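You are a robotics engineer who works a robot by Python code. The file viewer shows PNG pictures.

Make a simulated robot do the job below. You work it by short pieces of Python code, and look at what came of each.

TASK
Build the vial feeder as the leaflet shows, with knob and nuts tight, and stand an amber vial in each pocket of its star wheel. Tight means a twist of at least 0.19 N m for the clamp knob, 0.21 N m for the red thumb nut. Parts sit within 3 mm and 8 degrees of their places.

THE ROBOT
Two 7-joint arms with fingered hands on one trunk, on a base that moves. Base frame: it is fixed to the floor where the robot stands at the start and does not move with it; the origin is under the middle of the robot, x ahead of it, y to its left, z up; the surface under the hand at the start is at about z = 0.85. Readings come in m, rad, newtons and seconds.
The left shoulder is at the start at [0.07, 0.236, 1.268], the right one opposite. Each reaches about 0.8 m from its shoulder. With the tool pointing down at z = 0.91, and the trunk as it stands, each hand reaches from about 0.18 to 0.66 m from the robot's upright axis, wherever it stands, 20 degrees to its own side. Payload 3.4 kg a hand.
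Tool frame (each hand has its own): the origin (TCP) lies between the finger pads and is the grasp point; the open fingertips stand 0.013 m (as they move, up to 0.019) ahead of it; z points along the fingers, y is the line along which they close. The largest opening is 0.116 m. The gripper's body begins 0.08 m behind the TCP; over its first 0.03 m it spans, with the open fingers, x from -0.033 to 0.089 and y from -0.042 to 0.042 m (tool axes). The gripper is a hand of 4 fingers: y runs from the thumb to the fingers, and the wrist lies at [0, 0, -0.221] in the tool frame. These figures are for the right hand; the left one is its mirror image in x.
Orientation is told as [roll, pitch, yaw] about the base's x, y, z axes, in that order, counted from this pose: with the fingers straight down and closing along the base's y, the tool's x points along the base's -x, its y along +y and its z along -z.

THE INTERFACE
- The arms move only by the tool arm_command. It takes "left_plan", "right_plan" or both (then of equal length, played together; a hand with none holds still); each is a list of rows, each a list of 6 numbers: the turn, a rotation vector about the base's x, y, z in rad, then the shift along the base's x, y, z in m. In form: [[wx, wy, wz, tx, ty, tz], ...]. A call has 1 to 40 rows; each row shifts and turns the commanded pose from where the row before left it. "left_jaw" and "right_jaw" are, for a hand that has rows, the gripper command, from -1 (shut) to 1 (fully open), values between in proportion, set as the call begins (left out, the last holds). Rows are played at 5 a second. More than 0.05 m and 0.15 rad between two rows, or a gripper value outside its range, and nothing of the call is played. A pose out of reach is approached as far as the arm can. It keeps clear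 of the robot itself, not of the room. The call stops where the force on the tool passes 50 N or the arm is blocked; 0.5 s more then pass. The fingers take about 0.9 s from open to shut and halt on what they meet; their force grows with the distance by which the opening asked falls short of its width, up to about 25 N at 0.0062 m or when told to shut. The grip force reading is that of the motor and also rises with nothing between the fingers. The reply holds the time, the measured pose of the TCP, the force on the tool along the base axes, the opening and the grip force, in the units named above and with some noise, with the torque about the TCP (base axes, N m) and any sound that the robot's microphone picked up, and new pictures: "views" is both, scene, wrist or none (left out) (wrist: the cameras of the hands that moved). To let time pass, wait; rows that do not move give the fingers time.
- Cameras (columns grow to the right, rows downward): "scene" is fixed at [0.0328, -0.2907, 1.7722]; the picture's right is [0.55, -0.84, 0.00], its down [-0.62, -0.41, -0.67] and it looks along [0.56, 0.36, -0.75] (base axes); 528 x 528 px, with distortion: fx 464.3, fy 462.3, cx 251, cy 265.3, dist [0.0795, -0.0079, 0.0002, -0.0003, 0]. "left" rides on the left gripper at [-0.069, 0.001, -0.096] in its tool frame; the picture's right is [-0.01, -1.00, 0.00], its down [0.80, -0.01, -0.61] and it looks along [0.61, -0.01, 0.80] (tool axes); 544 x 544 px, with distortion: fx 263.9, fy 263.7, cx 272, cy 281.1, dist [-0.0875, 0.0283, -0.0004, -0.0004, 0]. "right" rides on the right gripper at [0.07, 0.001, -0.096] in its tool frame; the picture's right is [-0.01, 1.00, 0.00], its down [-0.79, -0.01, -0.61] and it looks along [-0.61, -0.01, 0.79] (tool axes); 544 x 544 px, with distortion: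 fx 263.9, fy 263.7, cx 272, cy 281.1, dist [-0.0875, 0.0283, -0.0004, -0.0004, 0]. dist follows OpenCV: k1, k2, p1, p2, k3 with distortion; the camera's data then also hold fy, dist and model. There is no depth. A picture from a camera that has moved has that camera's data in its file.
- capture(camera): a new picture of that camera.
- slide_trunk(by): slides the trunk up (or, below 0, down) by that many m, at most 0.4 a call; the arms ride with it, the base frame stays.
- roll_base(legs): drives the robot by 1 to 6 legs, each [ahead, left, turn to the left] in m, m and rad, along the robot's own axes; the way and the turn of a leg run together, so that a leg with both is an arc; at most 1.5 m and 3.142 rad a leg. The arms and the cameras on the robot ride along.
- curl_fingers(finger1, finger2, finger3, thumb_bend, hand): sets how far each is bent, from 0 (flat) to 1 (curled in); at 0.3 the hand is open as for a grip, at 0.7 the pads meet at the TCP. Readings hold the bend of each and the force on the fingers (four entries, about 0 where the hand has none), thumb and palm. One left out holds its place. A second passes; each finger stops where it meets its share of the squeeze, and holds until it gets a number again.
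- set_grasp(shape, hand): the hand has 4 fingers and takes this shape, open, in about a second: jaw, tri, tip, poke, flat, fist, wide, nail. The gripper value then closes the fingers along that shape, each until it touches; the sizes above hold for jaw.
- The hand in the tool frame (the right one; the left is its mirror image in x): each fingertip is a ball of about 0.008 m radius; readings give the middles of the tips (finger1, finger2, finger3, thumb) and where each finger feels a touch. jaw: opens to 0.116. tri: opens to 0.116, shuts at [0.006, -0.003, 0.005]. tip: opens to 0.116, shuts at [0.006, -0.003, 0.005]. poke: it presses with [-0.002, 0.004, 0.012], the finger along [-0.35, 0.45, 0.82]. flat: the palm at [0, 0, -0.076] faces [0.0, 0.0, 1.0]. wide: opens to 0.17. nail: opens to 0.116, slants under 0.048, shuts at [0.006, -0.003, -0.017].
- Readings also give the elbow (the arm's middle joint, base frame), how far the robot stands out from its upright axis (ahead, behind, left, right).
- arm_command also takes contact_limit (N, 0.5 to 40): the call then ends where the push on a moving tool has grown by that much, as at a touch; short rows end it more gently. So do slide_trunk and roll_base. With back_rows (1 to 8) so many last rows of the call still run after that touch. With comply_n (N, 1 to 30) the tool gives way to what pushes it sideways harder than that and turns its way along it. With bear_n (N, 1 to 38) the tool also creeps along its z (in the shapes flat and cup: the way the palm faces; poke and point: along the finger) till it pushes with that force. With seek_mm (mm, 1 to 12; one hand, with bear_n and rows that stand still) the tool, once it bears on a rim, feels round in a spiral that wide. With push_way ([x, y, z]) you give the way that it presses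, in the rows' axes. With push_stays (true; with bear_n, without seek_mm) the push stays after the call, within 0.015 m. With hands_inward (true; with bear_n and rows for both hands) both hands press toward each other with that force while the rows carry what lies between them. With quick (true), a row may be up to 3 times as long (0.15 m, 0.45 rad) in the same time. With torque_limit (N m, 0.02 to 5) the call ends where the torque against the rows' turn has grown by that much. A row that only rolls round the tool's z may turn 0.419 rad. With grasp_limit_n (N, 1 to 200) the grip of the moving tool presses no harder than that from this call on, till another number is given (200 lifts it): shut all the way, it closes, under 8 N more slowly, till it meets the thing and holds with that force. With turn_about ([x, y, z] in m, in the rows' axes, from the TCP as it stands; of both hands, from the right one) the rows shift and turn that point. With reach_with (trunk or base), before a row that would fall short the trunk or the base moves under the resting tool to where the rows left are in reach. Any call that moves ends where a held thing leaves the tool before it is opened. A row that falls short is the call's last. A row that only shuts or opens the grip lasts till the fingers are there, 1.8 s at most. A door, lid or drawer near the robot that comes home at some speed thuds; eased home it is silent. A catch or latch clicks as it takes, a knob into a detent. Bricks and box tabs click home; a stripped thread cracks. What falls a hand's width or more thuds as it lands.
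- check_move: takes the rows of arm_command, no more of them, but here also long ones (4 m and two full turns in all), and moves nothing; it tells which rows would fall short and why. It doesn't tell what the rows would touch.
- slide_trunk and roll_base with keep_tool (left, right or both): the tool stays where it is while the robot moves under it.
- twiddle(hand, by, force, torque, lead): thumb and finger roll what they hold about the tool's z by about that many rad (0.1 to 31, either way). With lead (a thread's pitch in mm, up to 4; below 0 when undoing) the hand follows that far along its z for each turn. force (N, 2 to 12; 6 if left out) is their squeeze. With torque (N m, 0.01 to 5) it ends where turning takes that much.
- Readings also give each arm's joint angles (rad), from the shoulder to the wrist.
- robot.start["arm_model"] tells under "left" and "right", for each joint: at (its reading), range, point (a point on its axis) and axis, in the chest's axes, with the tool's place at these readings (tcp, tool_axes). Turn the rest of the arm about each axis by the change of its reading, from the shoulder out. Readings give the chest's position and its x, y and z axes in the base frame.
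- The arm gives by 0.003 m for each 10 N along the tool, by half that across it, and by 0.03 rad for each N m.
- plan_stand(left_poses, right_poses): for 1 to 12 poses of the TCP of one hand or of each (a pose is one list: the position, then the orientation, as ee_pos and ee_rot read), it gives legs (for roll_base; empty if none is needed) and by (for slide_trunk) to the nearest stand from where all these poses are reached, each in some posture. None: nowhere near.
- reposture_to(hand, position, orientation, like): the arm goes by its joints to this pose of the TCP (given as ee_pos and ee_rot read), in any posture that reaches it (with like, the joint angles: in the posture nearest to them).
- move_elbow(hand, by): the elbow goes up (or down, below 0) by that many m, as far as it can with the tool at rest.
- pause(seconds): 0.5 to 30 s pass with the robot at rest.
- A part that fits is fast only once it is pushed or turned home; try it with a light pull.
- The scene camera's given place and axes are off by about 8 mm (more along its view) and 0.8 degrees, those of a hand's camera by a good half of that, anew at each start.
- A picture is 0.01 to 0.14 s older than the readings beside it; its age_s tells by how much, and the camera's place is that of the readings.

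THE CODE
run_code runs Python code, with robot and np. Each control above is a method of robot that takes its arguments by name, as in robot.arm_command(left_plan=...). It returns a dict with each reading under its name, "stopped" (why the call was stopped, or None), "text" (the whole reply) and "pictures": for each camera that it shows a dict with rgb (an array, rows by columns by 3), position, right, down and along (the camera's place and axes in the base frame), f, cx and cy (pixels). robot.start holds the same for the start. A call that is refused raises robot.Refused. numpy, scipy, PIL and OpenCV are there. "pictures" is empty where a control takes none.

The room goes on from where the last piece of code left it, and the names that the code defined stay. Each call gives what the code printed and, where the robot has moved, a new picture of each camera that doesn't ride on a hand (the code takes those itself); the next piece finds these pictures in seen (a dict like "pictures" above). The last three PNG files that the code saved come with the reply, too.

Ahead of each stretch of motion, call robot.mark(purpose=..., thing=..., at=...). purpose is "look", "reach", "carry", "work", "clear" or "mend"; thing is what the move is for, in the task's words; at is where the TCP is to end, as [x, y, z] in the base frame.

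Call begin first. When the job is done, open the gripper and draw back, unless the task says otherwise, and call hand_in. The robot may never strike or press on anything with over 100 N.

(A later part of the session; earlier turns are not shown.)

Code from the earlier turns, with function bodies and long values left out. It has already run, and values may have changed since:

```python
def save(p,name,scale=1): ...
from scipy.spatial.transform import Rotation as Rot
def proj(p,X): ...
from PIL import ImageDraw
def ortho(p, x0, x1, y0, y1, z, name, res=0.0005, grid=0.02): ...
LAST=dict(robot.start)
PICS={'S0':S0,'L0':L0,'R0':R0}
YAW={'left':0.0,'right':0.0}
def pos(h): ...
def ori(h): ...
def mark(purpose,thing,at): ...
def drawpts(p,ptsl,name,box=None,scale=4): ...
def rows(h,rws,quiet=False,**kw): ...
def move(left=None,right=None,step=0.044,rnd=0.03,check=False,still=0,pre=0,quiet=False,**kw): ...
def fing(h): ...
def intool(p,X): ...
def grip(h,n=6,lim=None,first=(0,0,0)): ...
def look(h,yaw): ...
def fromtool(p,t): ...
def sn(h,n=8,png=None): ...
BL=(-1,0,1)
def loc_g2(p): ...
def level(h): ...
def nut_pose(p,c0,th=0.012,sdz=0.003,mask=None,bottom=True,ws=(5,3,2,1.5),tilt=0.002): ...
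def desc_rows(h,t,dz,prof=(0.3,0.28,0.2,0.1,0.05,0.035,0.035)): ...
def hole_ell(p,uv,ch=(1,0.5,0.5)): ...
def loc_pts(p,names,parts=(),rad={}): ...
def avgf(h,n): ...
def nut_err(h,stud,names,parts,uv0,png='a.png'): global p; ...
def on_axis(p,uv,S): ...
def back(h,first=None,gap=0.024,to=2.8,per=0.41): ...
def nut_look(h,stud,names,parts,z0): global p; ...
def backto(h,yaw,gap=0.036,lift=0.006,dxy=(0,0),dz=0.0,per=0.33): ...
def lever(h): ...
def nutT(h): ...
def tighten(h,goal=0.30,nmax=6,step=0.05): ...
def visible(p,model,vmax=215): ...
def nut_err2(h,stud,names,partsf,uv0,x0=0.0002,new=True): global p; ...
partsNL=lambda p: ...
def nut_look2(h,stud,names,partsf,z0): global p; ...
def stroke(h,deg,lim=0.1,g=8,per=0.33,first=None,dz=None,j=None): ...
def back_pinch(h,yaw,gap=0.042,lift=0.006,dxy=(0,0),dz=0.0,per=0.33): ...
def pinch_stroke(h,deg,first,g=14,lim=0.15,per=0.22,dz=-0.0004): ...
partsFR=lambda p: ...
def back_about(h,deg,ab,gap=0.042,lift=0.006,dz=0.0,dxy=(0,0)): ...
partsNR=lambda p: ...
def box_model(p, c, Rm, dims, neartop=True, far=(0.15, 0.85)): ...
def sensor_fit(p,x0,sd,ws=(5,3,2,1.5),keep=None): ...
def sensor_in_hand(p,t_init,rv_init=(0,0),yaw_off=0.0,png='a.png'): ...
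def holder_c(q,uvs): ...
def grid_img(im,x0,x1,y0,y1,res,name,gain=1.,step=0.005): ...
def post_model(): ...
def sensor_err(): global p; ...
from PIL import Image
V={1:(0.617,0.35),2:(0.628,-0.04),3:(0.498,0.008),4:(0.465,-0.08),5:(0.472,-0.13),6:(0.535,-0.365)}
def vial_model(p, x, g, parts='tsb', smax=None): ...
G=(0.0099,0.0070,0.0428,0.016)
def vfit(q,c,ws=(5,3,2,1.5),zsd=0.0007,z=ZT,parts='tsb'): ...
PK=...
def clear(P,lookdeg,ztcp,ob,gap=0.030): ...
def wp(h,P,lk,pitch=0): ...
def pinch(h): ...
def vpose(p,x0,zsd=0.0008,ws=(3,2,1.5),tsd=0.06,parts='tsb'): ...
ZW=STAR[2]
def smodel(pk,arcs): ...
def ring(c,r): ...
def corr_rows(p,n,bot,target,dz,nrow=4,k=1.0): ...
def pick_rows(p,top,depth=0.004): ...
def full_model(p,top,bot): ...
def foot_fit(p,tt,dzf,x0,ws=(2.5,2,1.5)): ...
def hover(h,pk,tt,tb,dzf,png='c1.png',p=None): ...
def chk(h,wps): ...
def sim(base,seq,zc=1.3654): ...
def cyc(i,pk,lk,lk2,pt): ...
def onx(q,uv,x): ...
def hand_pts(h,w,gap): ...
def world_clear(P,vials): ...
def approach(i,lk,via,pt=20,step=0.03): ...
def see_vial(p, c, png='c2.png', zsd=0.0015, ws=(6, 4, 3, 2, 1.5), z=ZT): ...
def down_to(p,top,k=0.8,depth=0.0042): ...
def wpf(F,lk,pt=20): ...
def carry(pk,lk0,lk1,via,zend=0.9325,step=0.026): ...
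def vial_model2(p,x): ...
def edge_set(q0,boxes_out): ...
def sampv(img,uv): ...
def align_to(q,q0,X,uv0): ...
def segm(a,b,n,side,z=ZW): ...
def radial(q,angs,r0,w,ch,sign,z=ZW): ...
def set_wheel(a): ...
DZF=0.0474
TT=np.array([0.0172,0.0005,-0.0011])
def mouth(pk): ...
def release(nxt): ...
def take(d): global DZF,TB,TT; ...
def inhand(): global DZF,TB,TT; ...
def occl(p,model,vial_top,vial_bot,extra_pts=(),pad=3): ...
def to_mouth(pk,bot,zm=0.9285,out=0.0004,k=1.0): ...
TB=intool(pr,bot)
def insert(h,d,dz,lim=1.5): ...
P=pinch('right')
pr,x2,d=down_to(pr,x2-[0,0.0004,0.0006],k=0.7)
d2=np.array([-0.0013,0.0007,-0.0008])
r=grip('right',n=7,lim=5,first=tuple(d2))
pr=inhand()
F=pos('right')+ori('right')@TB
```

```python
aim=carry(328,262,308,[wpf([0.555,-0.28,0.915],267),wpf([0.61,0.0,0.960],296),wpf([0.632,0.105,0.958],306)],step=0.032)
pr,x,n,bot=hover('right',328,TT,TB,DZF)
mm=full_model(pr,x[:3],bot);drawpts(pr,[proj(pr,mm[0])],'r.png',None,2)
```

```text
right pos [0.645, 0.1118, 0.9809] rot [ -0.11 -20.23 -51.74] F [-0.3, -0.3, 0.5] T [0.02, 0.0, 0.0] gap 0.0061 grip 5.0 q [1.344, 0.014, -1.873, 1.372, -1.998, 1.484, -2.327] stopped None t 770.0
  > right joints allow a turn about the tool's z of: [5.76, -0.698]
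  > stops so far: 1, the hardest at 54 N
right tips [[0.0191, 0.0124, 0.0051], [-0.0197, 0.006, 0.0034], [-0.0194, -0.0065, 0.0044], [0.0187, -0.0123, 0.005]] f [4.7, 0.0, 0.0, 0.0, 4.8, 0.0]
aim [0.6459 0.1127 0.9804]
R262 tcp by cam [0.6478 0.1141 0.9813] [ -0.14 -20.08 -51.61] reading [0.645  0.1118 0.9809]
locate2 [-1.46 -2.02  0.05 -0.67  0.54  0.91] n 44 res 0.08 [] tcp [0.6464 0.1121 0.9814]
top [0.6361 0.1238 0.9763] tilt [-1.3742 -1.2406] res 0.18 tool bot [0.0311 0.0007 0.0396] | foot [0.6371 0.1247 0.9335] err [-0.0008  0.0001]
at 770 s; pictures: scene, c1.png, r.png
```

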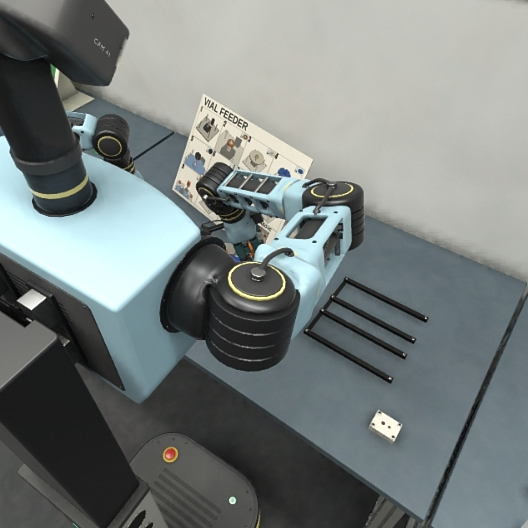

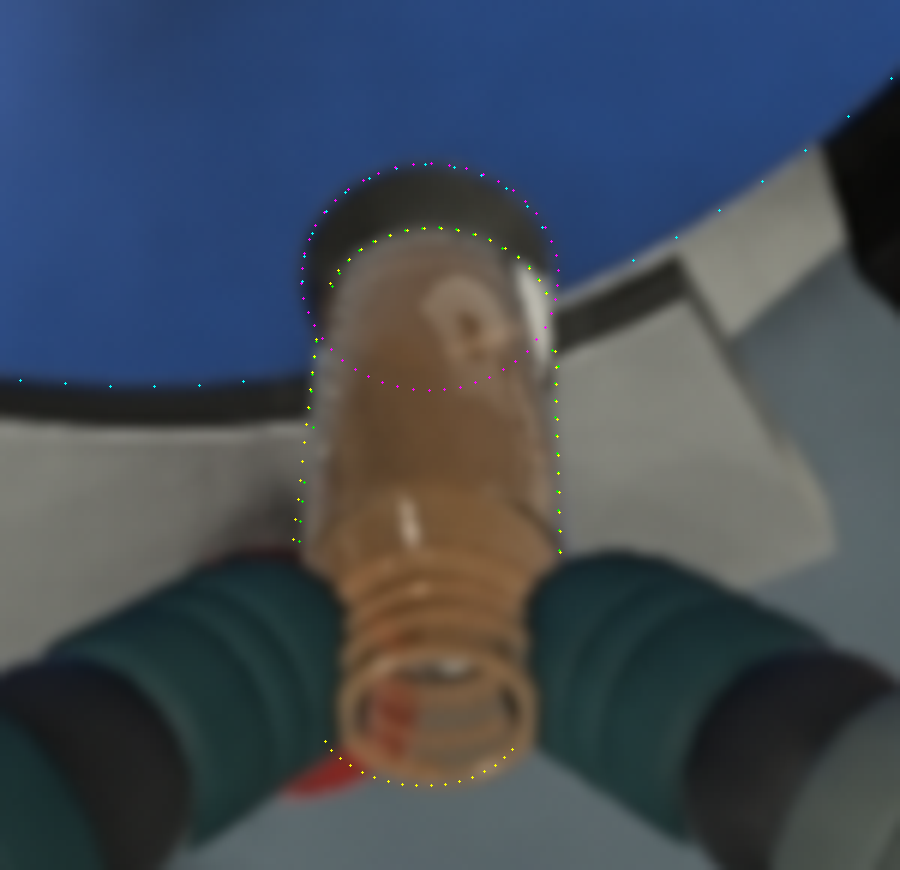

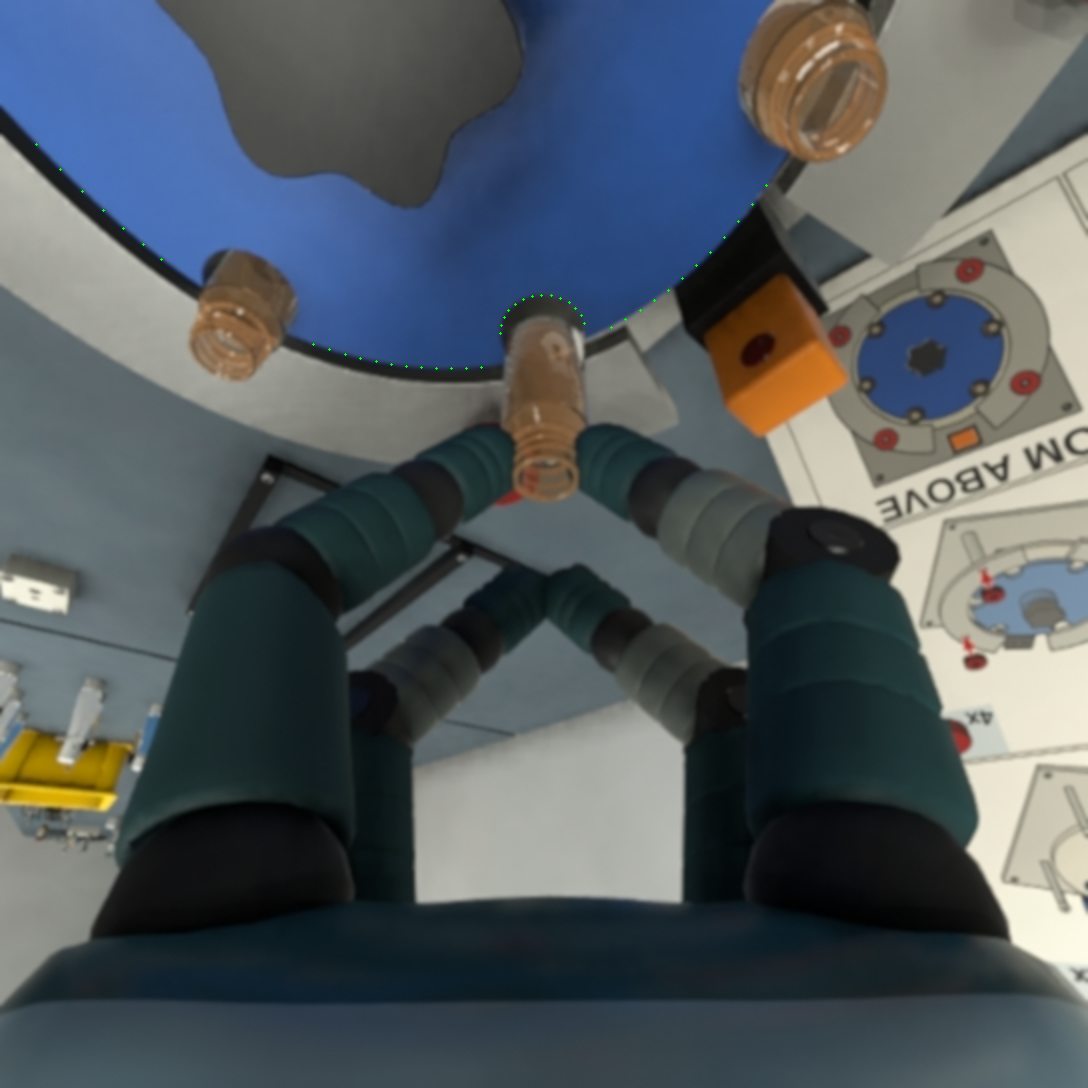

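```python
TB=0.5*(TB+intool(pr,bot));bot=fromtool(pr,TB)
pr,e=to_mouth(328,bot,zm=0.929,out=0.0002,k=0.9)
```

```text
shift [-0.0003  0.0003] -0.004485261325144707
right pos [0.6449, 0.1125, 0.9755] rot [ -0.11 -20.23 -51.85] F [0.4, -0.8, -0.6] T [0.01, 0.0, -0.01] gap 0.0061 grip 4.0 q [1.335, 0.009, -1.88, 1.36, -2.004, 1.473, -2.327] stopped None t 771.0
  > right joints allow a turn about the tool's z of: [5.76, -0.698]
  > stops so far: 1, the hardest at 54 N
right tips [[0.0191, 0.0124, 0.0051], [-0.0197, 0.006, 0.0034], [-0.0194, -0.0065, 0.0044], [0.0187, -0.0123, 0.005]] f [4.7, 0.0, 0.0, 0.1, 4.6, 0.1]
R263 tcp by cam [0.6467 0.1121 0.9758] [ -0.12 -20.19 -51.66] reading [0.6449 0.1125 0.9755]
locate2 [-0.21 -0.31  0.62 -0.35  0.3   0.42] n 41 res 0.06 [] tcp [0.6465 0.1118 0.9764]
foot [0.6371 0.124  0.9285] err [-0.0007  0.0008] foot beyond centre along look 0.0011 right of centre 0.0000
at 771 s; pictures: scene, c1.png
```

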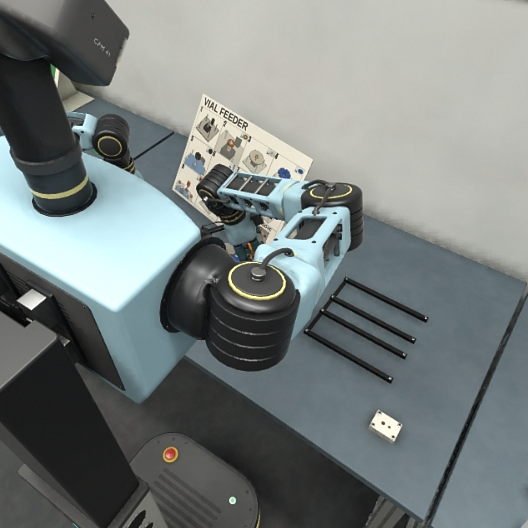

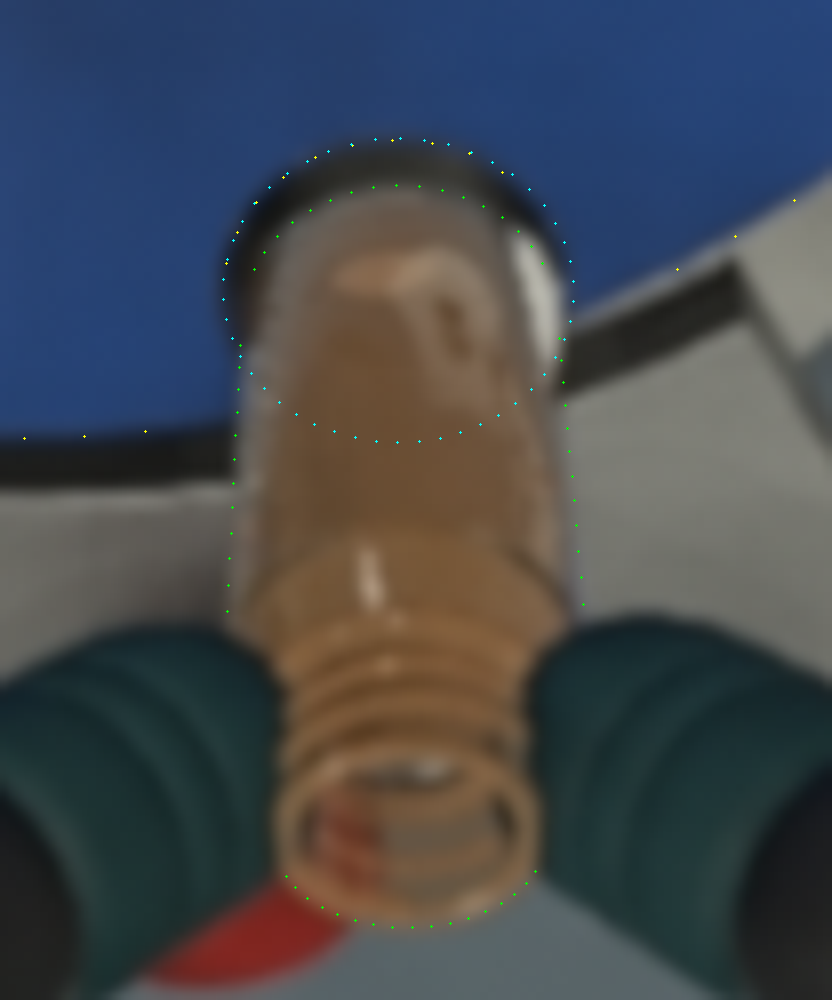

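```python
r=insert('right',(-0.0006,0.0007),0.0232)
pr=sn('right',8);drawpts(pr,[proj(pr,ring([*PK[328],ZW],0.011))],'c1.png',(200,120,350,265),6)
```

```text
right pos [0.6453, 0.1147, 0.9709] rot [ -0.11 -20.11 -51.85] F [-0.5, -1.5, 0.8] T [0.01, 0.0, 0.03] gap 0.0062 grip 4.5 q [1.326, 0.0, -1.887, 1.344, -2.007, 1.464, -2.327] stopped stopped in row 6 (right hand): the force on the tool changed by as much as was asked; the commanded pose now lies on the row's line, as far along as the tool got t 772.7
  > right joints allow a turn about the tool's z of: [5.76, -0.698]
  > stops so far: 1, the hardest at 54 N
  > stopped in row 6 (right hand): the force on the tool changed by as much as was asked; the commanded pose now lies on the row's line, as far along as the tool got
right tips [[0.0193, 0.0123, 0.0028], [-0.0197, 0.006, 0.0034], [-0.0194, -0.0065, 0.0044], [0.0187, -0.0123, 0.005]] f [5.6, 0.0, 0.0, 0.0, 5.4, 0.1]
went down 0.0046000000000000485 of 0.0232
R264 tcp by cam [0.6463 0.1141 0.9709] [ -0.08 -20.14 -51.65] reading [0.6453 0.1147 0.9709]
at 773 s; pictures: scene, c1.png
```

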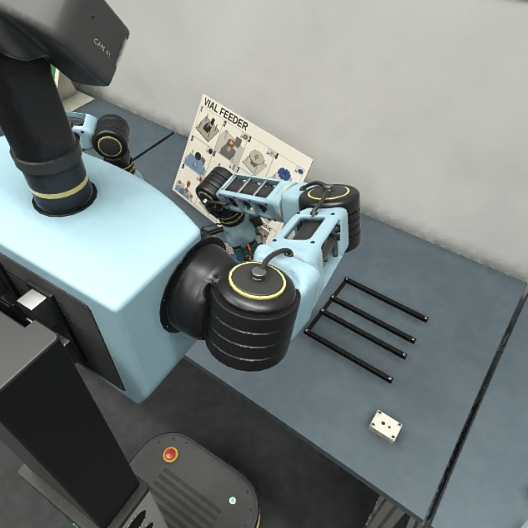

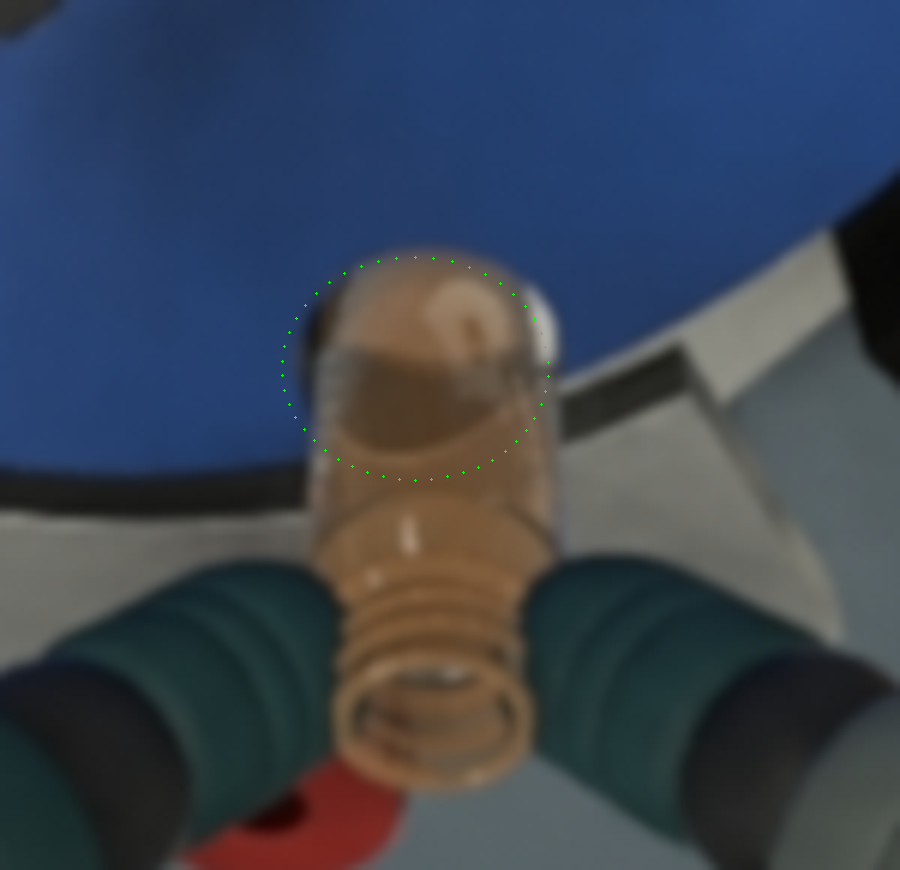

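```python
m=full_model(pr,fromtool(pr,TT),fromtool(pr,TB));E2=loc_pts(pr,[],[(m,BL)])
F=fromtool(pr,TB);e=PK[328]-F[:2];l=look('right',YAW['right'])[:2];print(F,e,'beyond',-e@l,'right',-e@pr['right'][:2])
drawpts(pr,[E2[0],proj(pr,ring([*PK[328],ZW],0.011))],'c1.png',(222,135,326,260),8)
W=Image.new('RGB',(1400,700))
for j,k in enumerate(['R263','R264']):
    q=PICS[k];im=Image.fromarray(ortho(q,0.59,0.695,0.07,0.175,ZW,None,res=0.00015)).crop((0,0,700,700));D=ImageDraw.Draw(im,'RGBA')
    c=((0.175-PK[328][1])/0.00015,(0.695-PK[328][0])/0.00015);D.ellipse([c[0]-73,c[1]-73,c[0]+73,c[1]+73],outline=(0,255,0,160));W.paste(im,(j*700,0))
W.save('t.png')
```

```text
locate2 [-0.11 -1.17 -0.61  0.18 -0.35 -0.46] n 32 res 0.09 [] tcp [0.6462 0.1129 0.9703]
[0.6368 0.1252 0.9224] [-0.0004 -0.0004] beyond -2.1378183878858274e-05 right 0.0005692176178327273
at 773 s; pictures: c1.png, t.png
```

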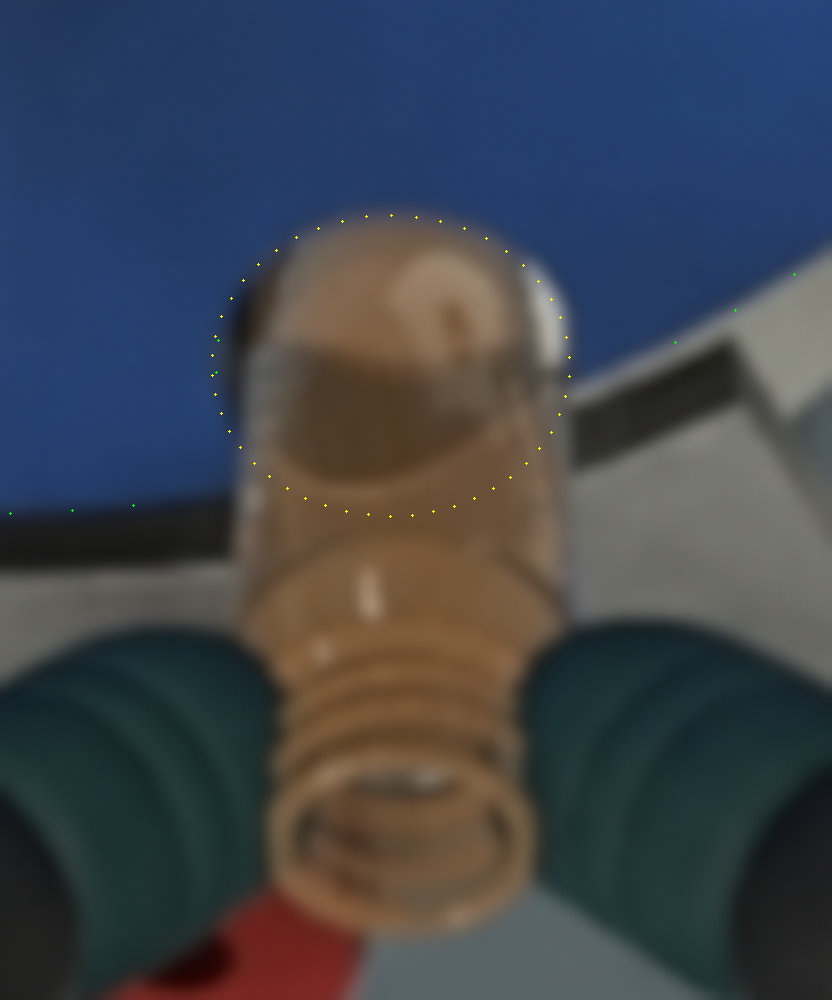

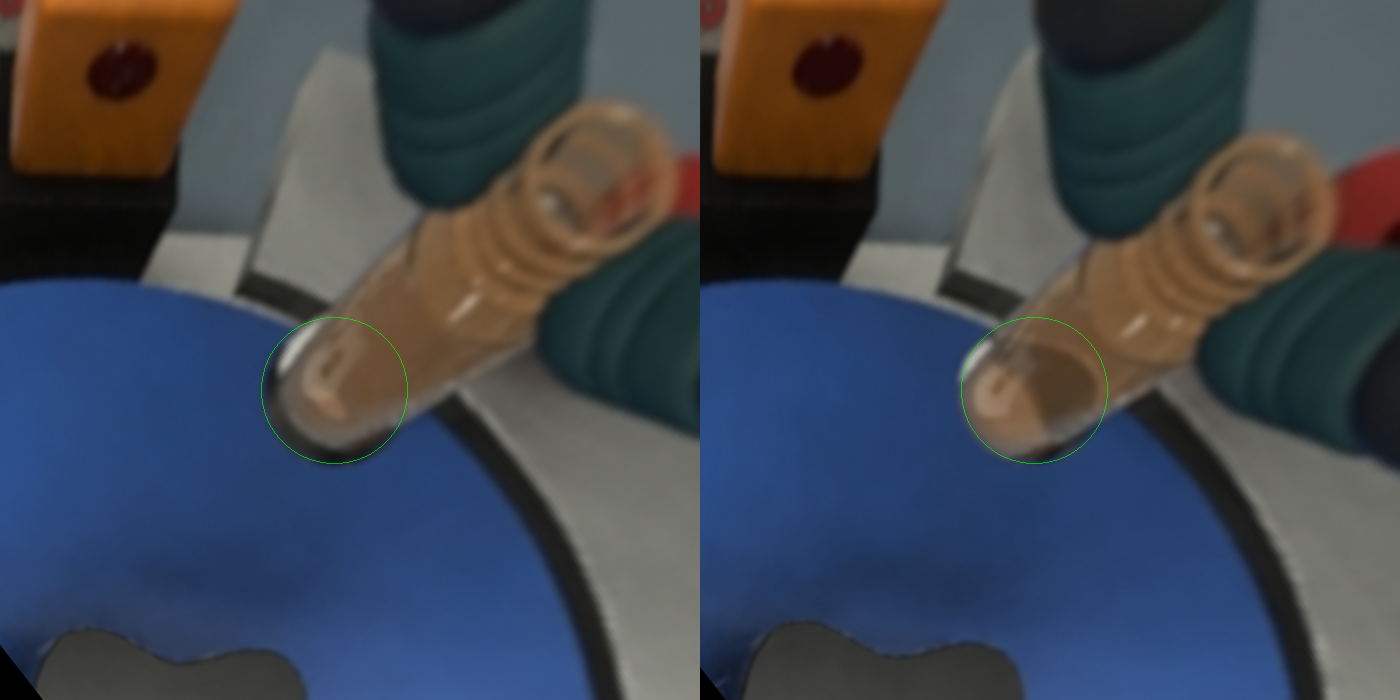

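```python
mark('mend','amber vial',pos('right')+[-0.0003,-0.001,0.004])
r=rows('right',[[0,-0.0002,0.003],[-0.0003,-0.0008,0.001],[0,0,0]]);fing('right')
pr,e=mouth(328)
```

```text
right pos [0.6432, 0.1126, 0.9754] rot [ -0.11 -20.11 -51.74] F [0.7, 0.3, 0.6] T [-0.03, 0.0, 0.02] gap 0.0061 grip 4.9 q [1.335, 0.007, -1.881, 1.361, -2.004, 1.473, -2.323] stopped None t 773.5
  > right joints allow a turn about the tool's z of: [5.76, -0.698]
  > stops so far: 1, the hardest at 54 N
right tips [[0.0193, 0.0123, 0.0028], [-0.0197, 0.006, 0.0034], [-0.0194, -0.0065, 0.0044], [0.0187, -0.0123, 0.005]] f [4.8, 0.0, 0.0, 0.1, 4.7, 0.0]
R265 tcp by cam [0.6454 0.1116 0.975 ] [ -0.18 -20.15 -51.69] reading [0.6432 0.1126 0.9754]
locate2 [-0.41  0.53 -0.08  0.38 -0.23 -0.64] n 37 res 0.11 [] tcp [0.645  0.1122 0.9749]
foot [0.6356 0.1244 0.927 ] err [0.0008 0.0004] foot beyond centre along look -0.0002 right of centre -0.0009
at 774 s; pictures: scene, c1.png
```

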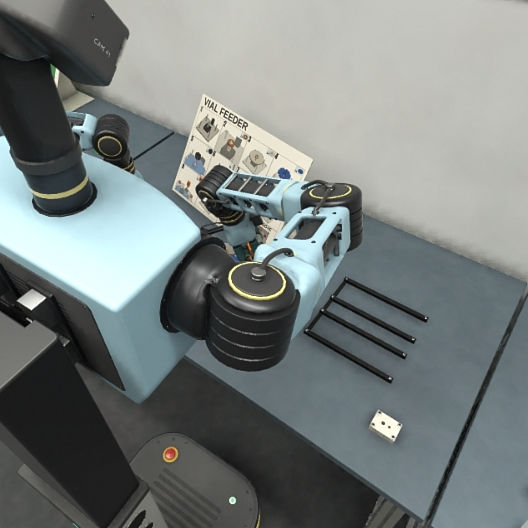

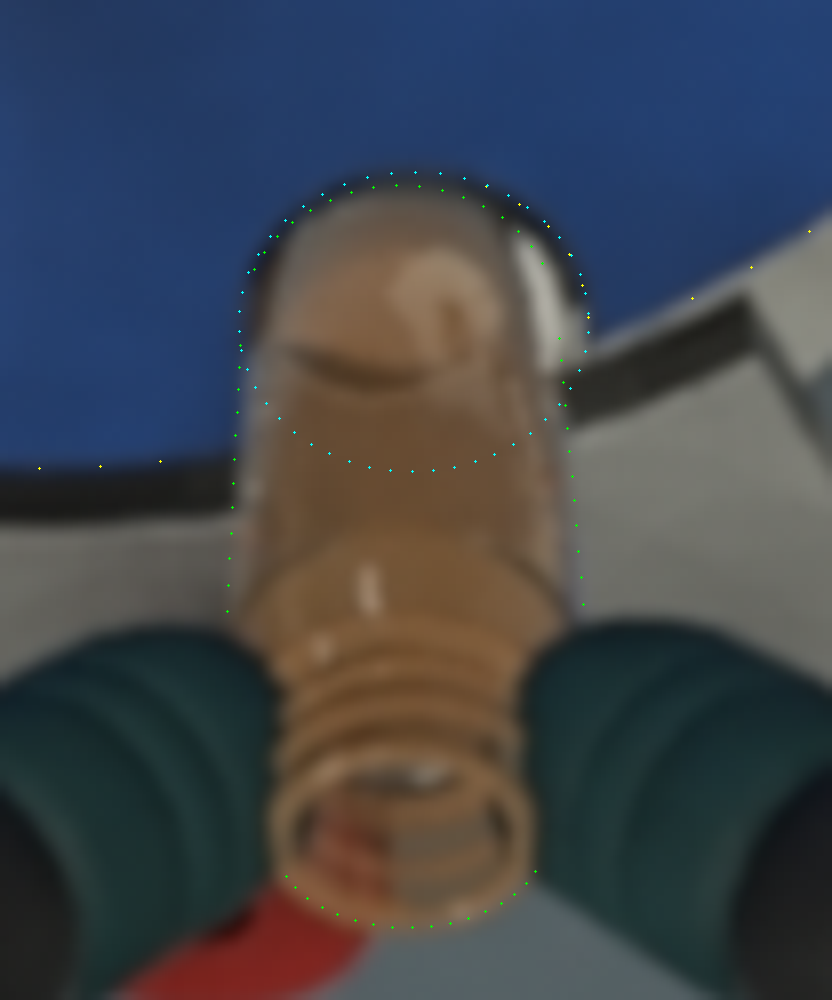

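```python
r=insert('right',(0.0,-0.0001),0.0219,lim=1.7)
pr=sn('right',8);drawpts(pr,[proj(pr,ring([*PK[328],ZW],0.011))],'c1.png',(200,120,350,265),6)
```

```text
right pos [0.6451, 0.1125, 0.9704] rot [ -0.11 -20.11 -51.85] F [-0.8, 1.0, 1.8] T [0.0, 0.01, 0.01] gap 0.0054 grip 5.2 q [1.326, 0.002, -1.89, 1.346, -2.007, 1.461, -2.327] stopped stopped in row 7 (right hand): the force on the tool changed by as much as was asked; the commanded pose now lies on the row's line, as far along as the tool got t 775.3
  > right joints allow a turn about the tool's z of: [5.76, -0.698]
  > stops so far: 1, the hardest at 54 N
  > stopped in row 7 (right hand): the force on the tool changed by as much as was asked; the commanded pose now lies on the row's line, as far along as the tool got
right tips [[0.0198, 0.0132, 0.0047], [-0.0197, 0.006, 0.0034], [-0.0194, -0.0065, 0.0044], [0.0185, -0.0112, 0.0039]] f [4.8, 0.0, 0.0, 0.0, 5.0, 0.0]
went down 0.0050000000000000044 of 0.0219
R266 tcp by cam [0.6462 0.1129 0.969 ] [ -0.08 -20.03 -51.84] reading [0.6451 0.1125 0.9704]
at 775 s; pictures: scene, c1.png
```

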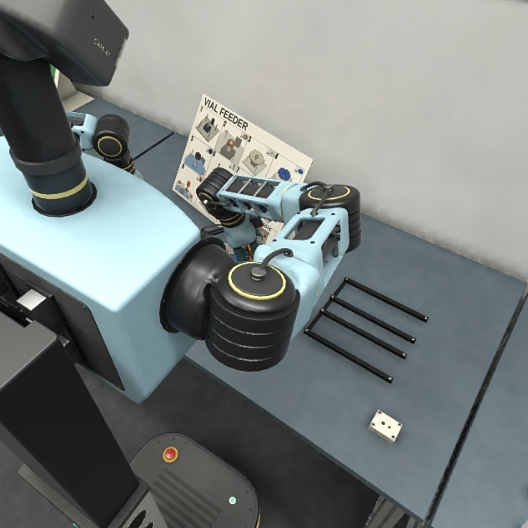

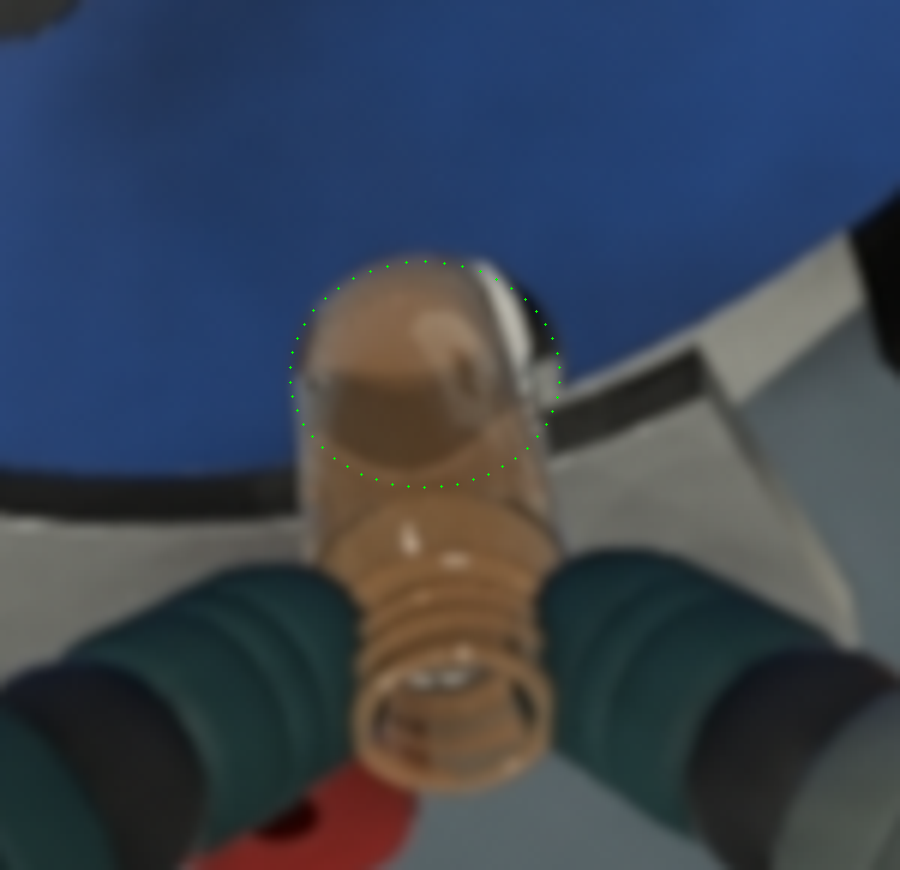

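```python
pr=sn('right',10)
m=full_model(pr,fromtool(pr,TT),fromtool(pr,TB+[0,-0.001,0]));E2=loc_pts(pr,[],[(m,BL)])
F=fromtool(pr,TB);e=PK[328]-F[:2];l=look('right',YAW['right'])[:2];print(F,e,'beyond',-e@l,'right',-e@pr['right'][:2])
print(LAST['text'])
W=Image.new('RGB',(4*360,640))
for j,q in enumerate([PICS['R263'],PICS['R264'],PICS['R265'],pr]):
    im=Image.fromarray(np.clip(q['rgb'].astype(float)*1.5,0,255).astype('u1')).crop((243,142,303,262)).resize((360,720),Image.BICUBIC);W.paste(im.resize((320,640)),(j*360,0))
W.save('t.png')
drawpts(pr,[E2[0],proj(pr,ring([*PK[328],ZW],0.011))],'c1.png',(222,135,326,260),8)
```

```text
R267 tcp by cam [0.6462 0.1129 0.969 ] [ -0.08 -20.03 -51.84] reading [0.6451 0.1125 0.9704]
locate2 [-0.32 -1.89 -0.32 -0.1  -0.03 -0.05] n 30 res 0.06 [] tcp [0.6458 0.111  0.9687]
[0.6365 0.1234 0.9208] [-0.0001  0.0015] beyond 0.0011859843852758127 right -0.0008455399023475591
clock: 775.3
left_ee_pos: [0.5411, 0.3874, 1.0297]
left_ee_rot: [-0.004, -0.001, -1.879]
left_ft_force: [0.7, -0.2, 0.2]
left_ft_torque: [-0.05, -0.01, 0.0]
left_finger_gap: 0.0271
left_grip_force: 0.0
left_shape: tip
left_bend: [0.6, 0.61, 0.61, 0.6]
left_finger forces: [0.0, 0.0, 0.0, 0.0, 0.1, 0.0]
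left_fingertips: [[-0.0193, 0.0219, 0.0048], [0.0193, 0.0219, 0.0043], [0.0191, -0.0226, 0.0052], [-0.019, -0.0215, 0.0051]]
left_joint angles: [1.127, 1.349, -1.506, 2.239, 1.262, -1.346, 0.606]
left_elbow: [0.3385, 0.6005, 1.3292]
right_ee_pos: [0.6451, 0.1125, 0.9704]
right_ee_rot: [-0.002, -0.351, -0.905]
right_ft_force: [-0.8, 1.0, 1.8]
right_ft_torque: [0.0, 0.01, 0.01]
right_finger_gap: 0.0054
right_grip_force: 5.2
right_shape: jaw
right_bend: [0.66, 0.71, 0.71, 0.67]
right_finger forces: [4.8, 0.0, 0.0, 0.0, 5.0, 0.0]
right_fingertips: [[0.0198, 0.0132, 0.0047], [-0.0197, 0.006, 0.0034], [-0.0194, -0.0065, 0.0044], [0.0185, -0.0112, 0.0039]]
right_touch: [[0.019, 0.008, 0.0053], -, -, [0.0178, -0.0062, 0.006]]
right_joint angles: [1.326, 0.002, -1.89, 1.346, -2.007, 1.461, -2.327]
right_elbow: [0.5224, -0.1038, 1.2874]
right joints allow a turn about the tool's z of: [5.76, -0.698]
trunk travel left (down, up): [-0.872, 0.068]
robot x, y, heading: [0.191, 0.1035, 0.007]
stands out: [0.503, 0.263, 0.564, 0.294]
chest position: [0.1951, 0.1051, 1.3646]
chest axes: [[1.0, 0.0062, -0.0027], [-0.0062, 1.0, -0.0013], [0.0027, 0.0013, 1.0]]
stops so far: 1, the hardest at 54 N
stopped in row 7 (right hand): the force on the tool changed by as much as was asked; the commanded pose now lies on the row's line, as far along as the tool got
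at 775 s; pictures: t.png, c1.png
```

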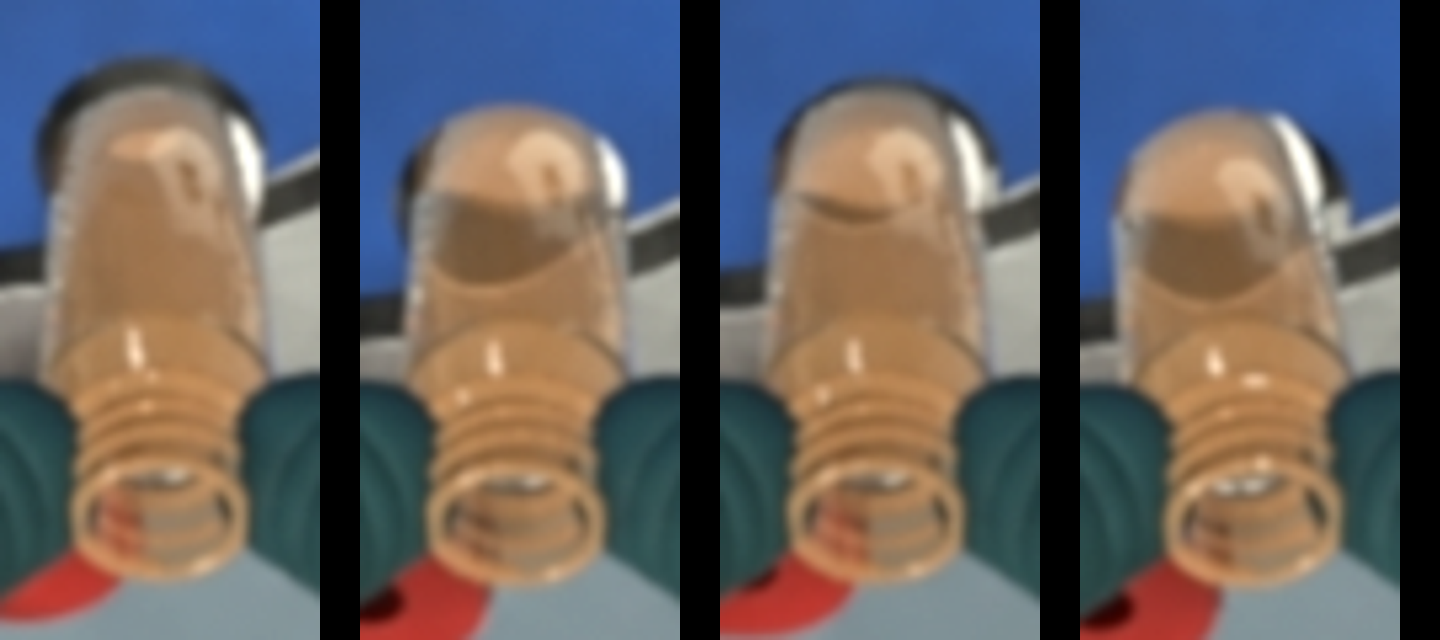

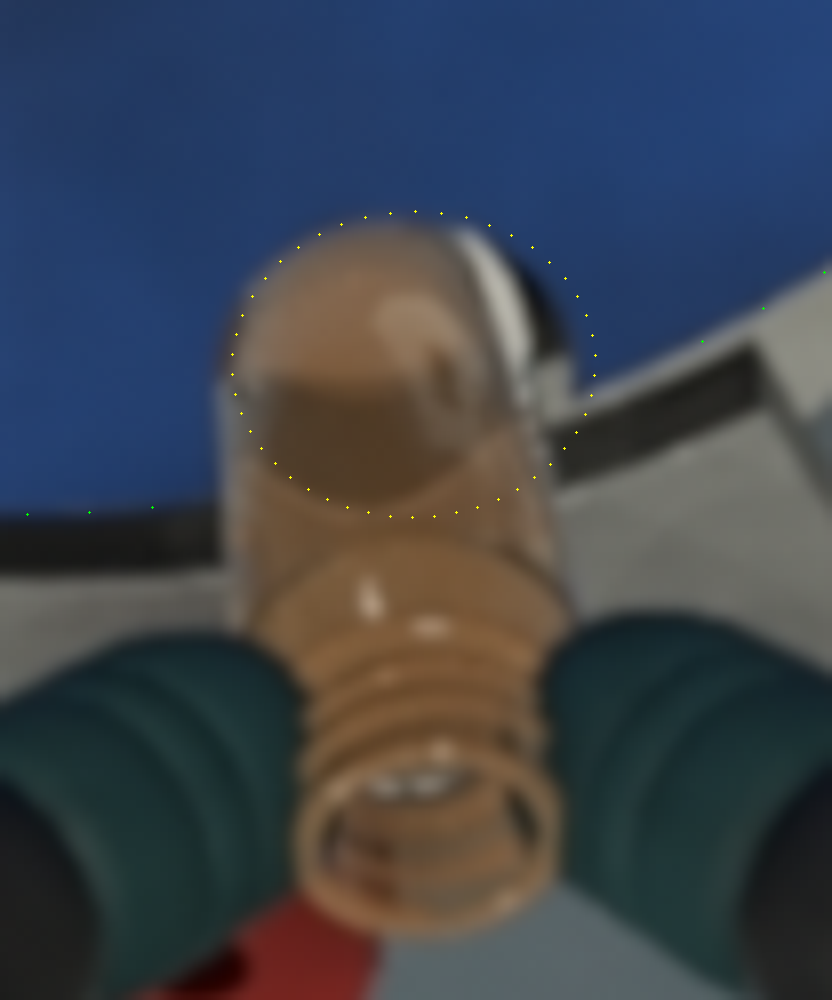

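```python
mark('mend','amber vial',pos('right')+[-0.0002,0.0008,0.003])
r=rows('right',[[0,0.0002,0.002],[-0.0002,0.0006,0.001],[0,0,0],[0,0,0]]);fing('right');print(r.get('right_mean force'))
pr=sn('right',10)
m=full_model(pr,fromtool(pr,TT),fromtool(pr,TB));E2=loc_pts(pr,[],[(m,BL)])
F=fromtool(pr,TB);print(F)
im=Image.fromarray(np.clip(pr['rgb'].astype(float)*1.5,0,255).astype('u1'));q=dict(pr);q['rgb']=np.array(im)
x=np.r_[fromtool(pr,TT),0,0];n=x[:3]-F;n/=np.linalg.norm(n);x=np.r_[F+G[2]*n,n[:2]/n[2]]
drawpts(q,[proj(pr,vial_model(pr,x,G)[0]),E2[0],proj(pr,ring([*PK[328],ZW],0.011))],'c1.png',(222,135,326,260),8)
```

```text
right pos [0.6439, 0.113, 0.9716] rot [ -0.11 -20.23 -51.85] F [0.7, -0.2, -0.4] T [0.01, 0.03, -0.02] gap 0.0054 grip 4.4 q [1.33, 0.002, -1.888, 1.351, -2.004, 1.466, -2.323] stopped None t 776.5
  > right joints allow a turn about the tool's z of: [5.76, -0.698]
  > stops so far: 1, the hardest at 54 N
right tips [[0.0198, 0.0132, 0.0047], [-0.0197, 0.006, 0.0034], [-0.0194, -0.0065, 0.0044], [0.0185, -0.0112, 0.0039]] f [4.5, 0.1, 0.1, 0.0, 4.7, 0.1]
[0.39, -0.24, -0.1]
R268 tcp by cam [0.6456 0.1122 0.972 ] [ -0.2  -20.14 -51.7 ] reading [0.6439 0.113  0.9716]
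locate2 [-0.24  0.29 -0.02  0.08 -0.07 -0.15] n 31 res 0.08 [] tcp [0.6453 0.1125 0.972 ]
[0.6359 0.1247 0.9241]
at 777 s; pictures: scene, c1.png
```

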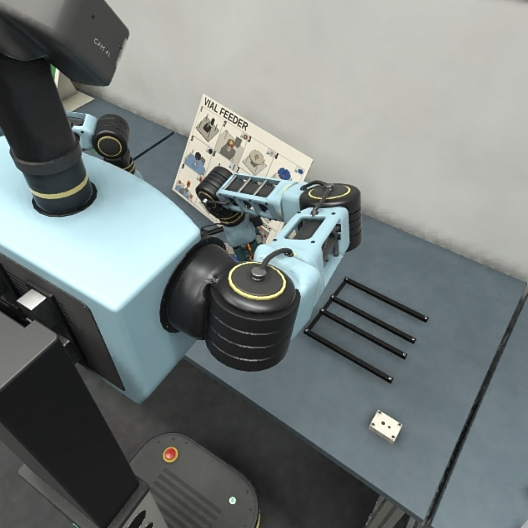

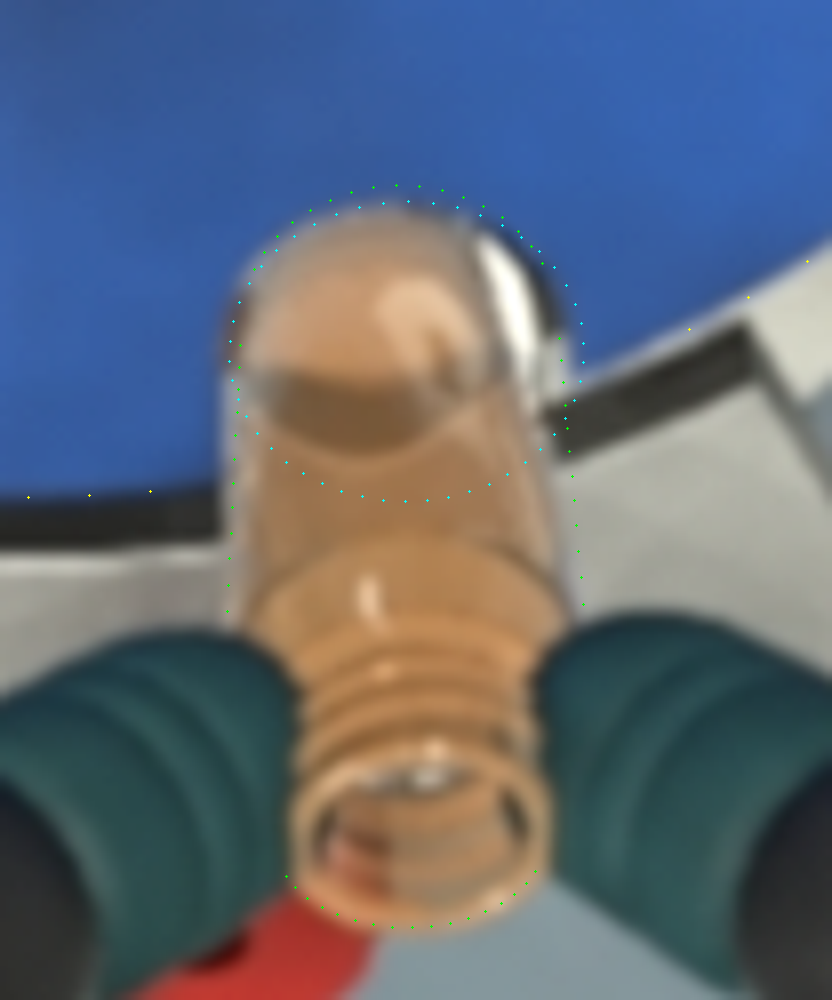

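```python
mark('mend','amber vial',pos('right')+[0,0.0007,-0.004])
r=rows('right',[[0.0,0.0007,-0.0005],[0,0,-0.001],[0,0,-0.001],[0,0,-0.0015],[0,0,0],[0,0,0]],contact_limit=1.8);fing('right');print(r.get('right_mean force'))
pr=sn('right',10)
m=full_model(pr,fromtool(pr,TT),fromtool(pr,TB));E2=loc_pts(pr,[],[(m,BL)])
F=fromtool(pr,TB);print(F)
q=dict(pr);q['rgb']=np.clip(pr['rgb'].astype(float)*1.5,0,255).astype('u1')
x=np.r_[fromtool(pr,TT),0,0];n=x[:3]-F;n/=np.linalg.norm(n);x=np.r_[F+G[2]*n,n[:2]/n[2]]
drawpts(q,[proj(pr,vial_model(pr,x,G)[0]),E2[0],proj(pr,ring([*PK[328],ZW],0.011))],'c1.png',(222,135,326,260),8)
```

```text
right pos [0.6452, 0.115, 0.9693] rot [ -0.11 -20.11 -51.85] F [0.5, -0.3, 1.1] T [0.02, 0.0, 0.01] gap 0.0073 grip 5.1 q [1.326, -0.002, -1.89, 1.344, -2.005, 1.463, -2.325] stopped stopped in row 5 (right hand): the force on the tool changed by as much as was asked; the commanded pose now lies on the row's line, as far along as the tool got t 778.1
  > right joints allow a turn about the tool's z of: [5.76, -0.698]
  > stops so far: 1, the hardest at 54 N
  > stopped in row 5 (right hand): the force on the tool changed by as much as was asked; the commanded pose now lies on the row's line, as far along as the tool got
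right tips [[0.0192, 0.0122, 0.0038], [-0.0197, 0.006, 0.0034], [-0.0194, -0.0065, 0.0044], [0.0186, -0.0121, 0.0029]] f [5.2, 0.1, 0.1, 0.0, 5.2, 0.1]
None
R269 tcp by cam [0.6465 0.1136 0.9696] [ -0.11 -20.16 -51.73] reading [0.6452 0.115  0.9693]
locate2 [-0.79 -0.81 -0.02  0.15 -0.23 -0.43] n 32 res 0.09 [] tcp [0.6457 0.1127 0.9695]
[0.6364 0.125  0.9216]
at 778 s; pictures: scene, c1.png
```

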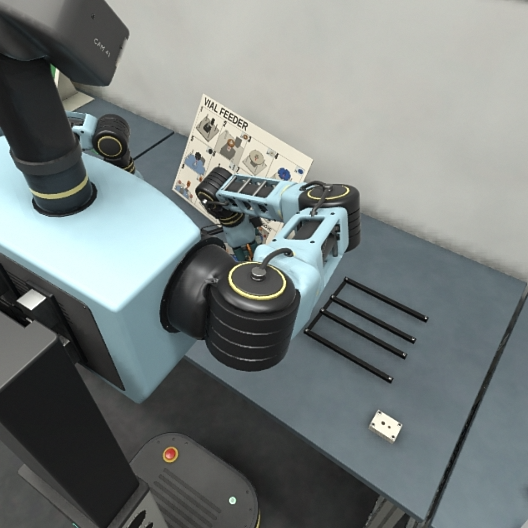

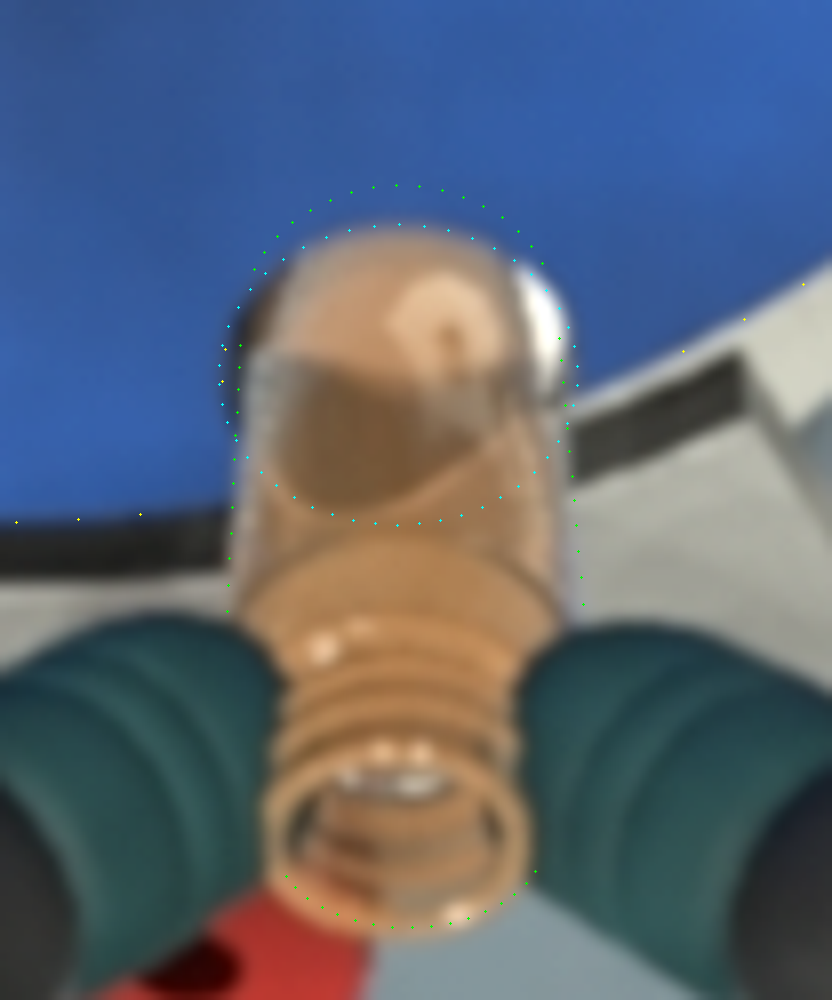

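```python
def twist_rows(deg,n,dz,d0=(0,0)):
    ax=ori('right')@np.array([0.0185,0,0.004]);rws=[];R=Rot.from_euler('z',deg/n,degrees=True)
    for i in range(n):
        nx=R.apply(ax);s=ax-nx;ax=nx
        rws.append([0,0,np.radians(deg/n),s[0]+d0[0]*(i==0),s[1]+d0[1]*(i==0),dz/n])
    return rws
mark('mend','amber vial',pos('right')+[0.001,0.002,-0.003])
z0=pos('right')[2]
r=rows('right',twist_rows(12,6,-0.003,(-0.0003,-0.0003))+[[0,0,0,0,0,0]]*2,contact_limit=2.5);fing('right');print(r.get('right_mean force'),z0-pos('right')[2])
pr=sn('right',10)
m=full_model(pr,fromtool(pr,TT),fromtool(pr,TB));E2=loc_pts(pr,[],[(m,BL)])
F=fromtool(pr,TB);print(F)
q=dict(pr);q['rgb']=np.clip(pr['rgb'].astype(float)*1.5,0,255).astype('u1')
x=np.r_[fromtool(pr,TT),0,0];n=x[:3]-F;n/=np.linalg.norm(n);x=np.r_[F+G[2]*n,n[:2]/n[2]]
drawpts(q,[proj(pr,vial_model(pr,x,G)[0]),E2[0],proj(pr,ring([*PK[328],ZW],0.011))],'c1.png',(222,135,326,260),8)
```

```text
right pos [0.6442, 0.1153, 0.9702] rot [ -0.17 -20.11 -48.07] F [-0.3, 0.0, 1.3] T [0.03, 0.01, -0.01] gap 0.0073 grip 5.1 q [1.335, 0.002, -1.901, 1.358, -2.012, 1.442, -2.374] stopped stopped in row 4 (right hand): the force on the tool changed by as much as was asked; the commanded pose now lies on the row's line, as far along as the tool got t 779.4
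  > right joints allow a turn about the tool's z of: [5.76, -0.698]
  > stops so far: 1, the hardest at 54 N
  > stopped in row 4 (right hand): the force on the tool changed by as much as was asked; the commanded pose now lies on the row's line, as far along as the tool got
right tips [[0.0192, 0.0122, 0.0038], [-0.0197, 0.006, 0.0034], [-0.0194, -0.0065, 0.0044], [0.0189, -0.0104, 0.0038]] f [4.8, 0.0, 0.1, 0.0, 4.6, 0.1]
None -0.0008999999999999009
R270 tcp by cam [0.6456 0.1159 0.9695] [ -0.26 -20.08 -48.01] reading [0.6442 0.1153 0.9702]
locate2 [ 1.25 -1.7  -0.16 -0.02 -0.3  -0.18] n 31 res 0.08 [] tcp [0.6469 0.1142 0.9694]
[0.6367 0.1258 0.9215]
at 779 s; pictures: scene, c1.png
```

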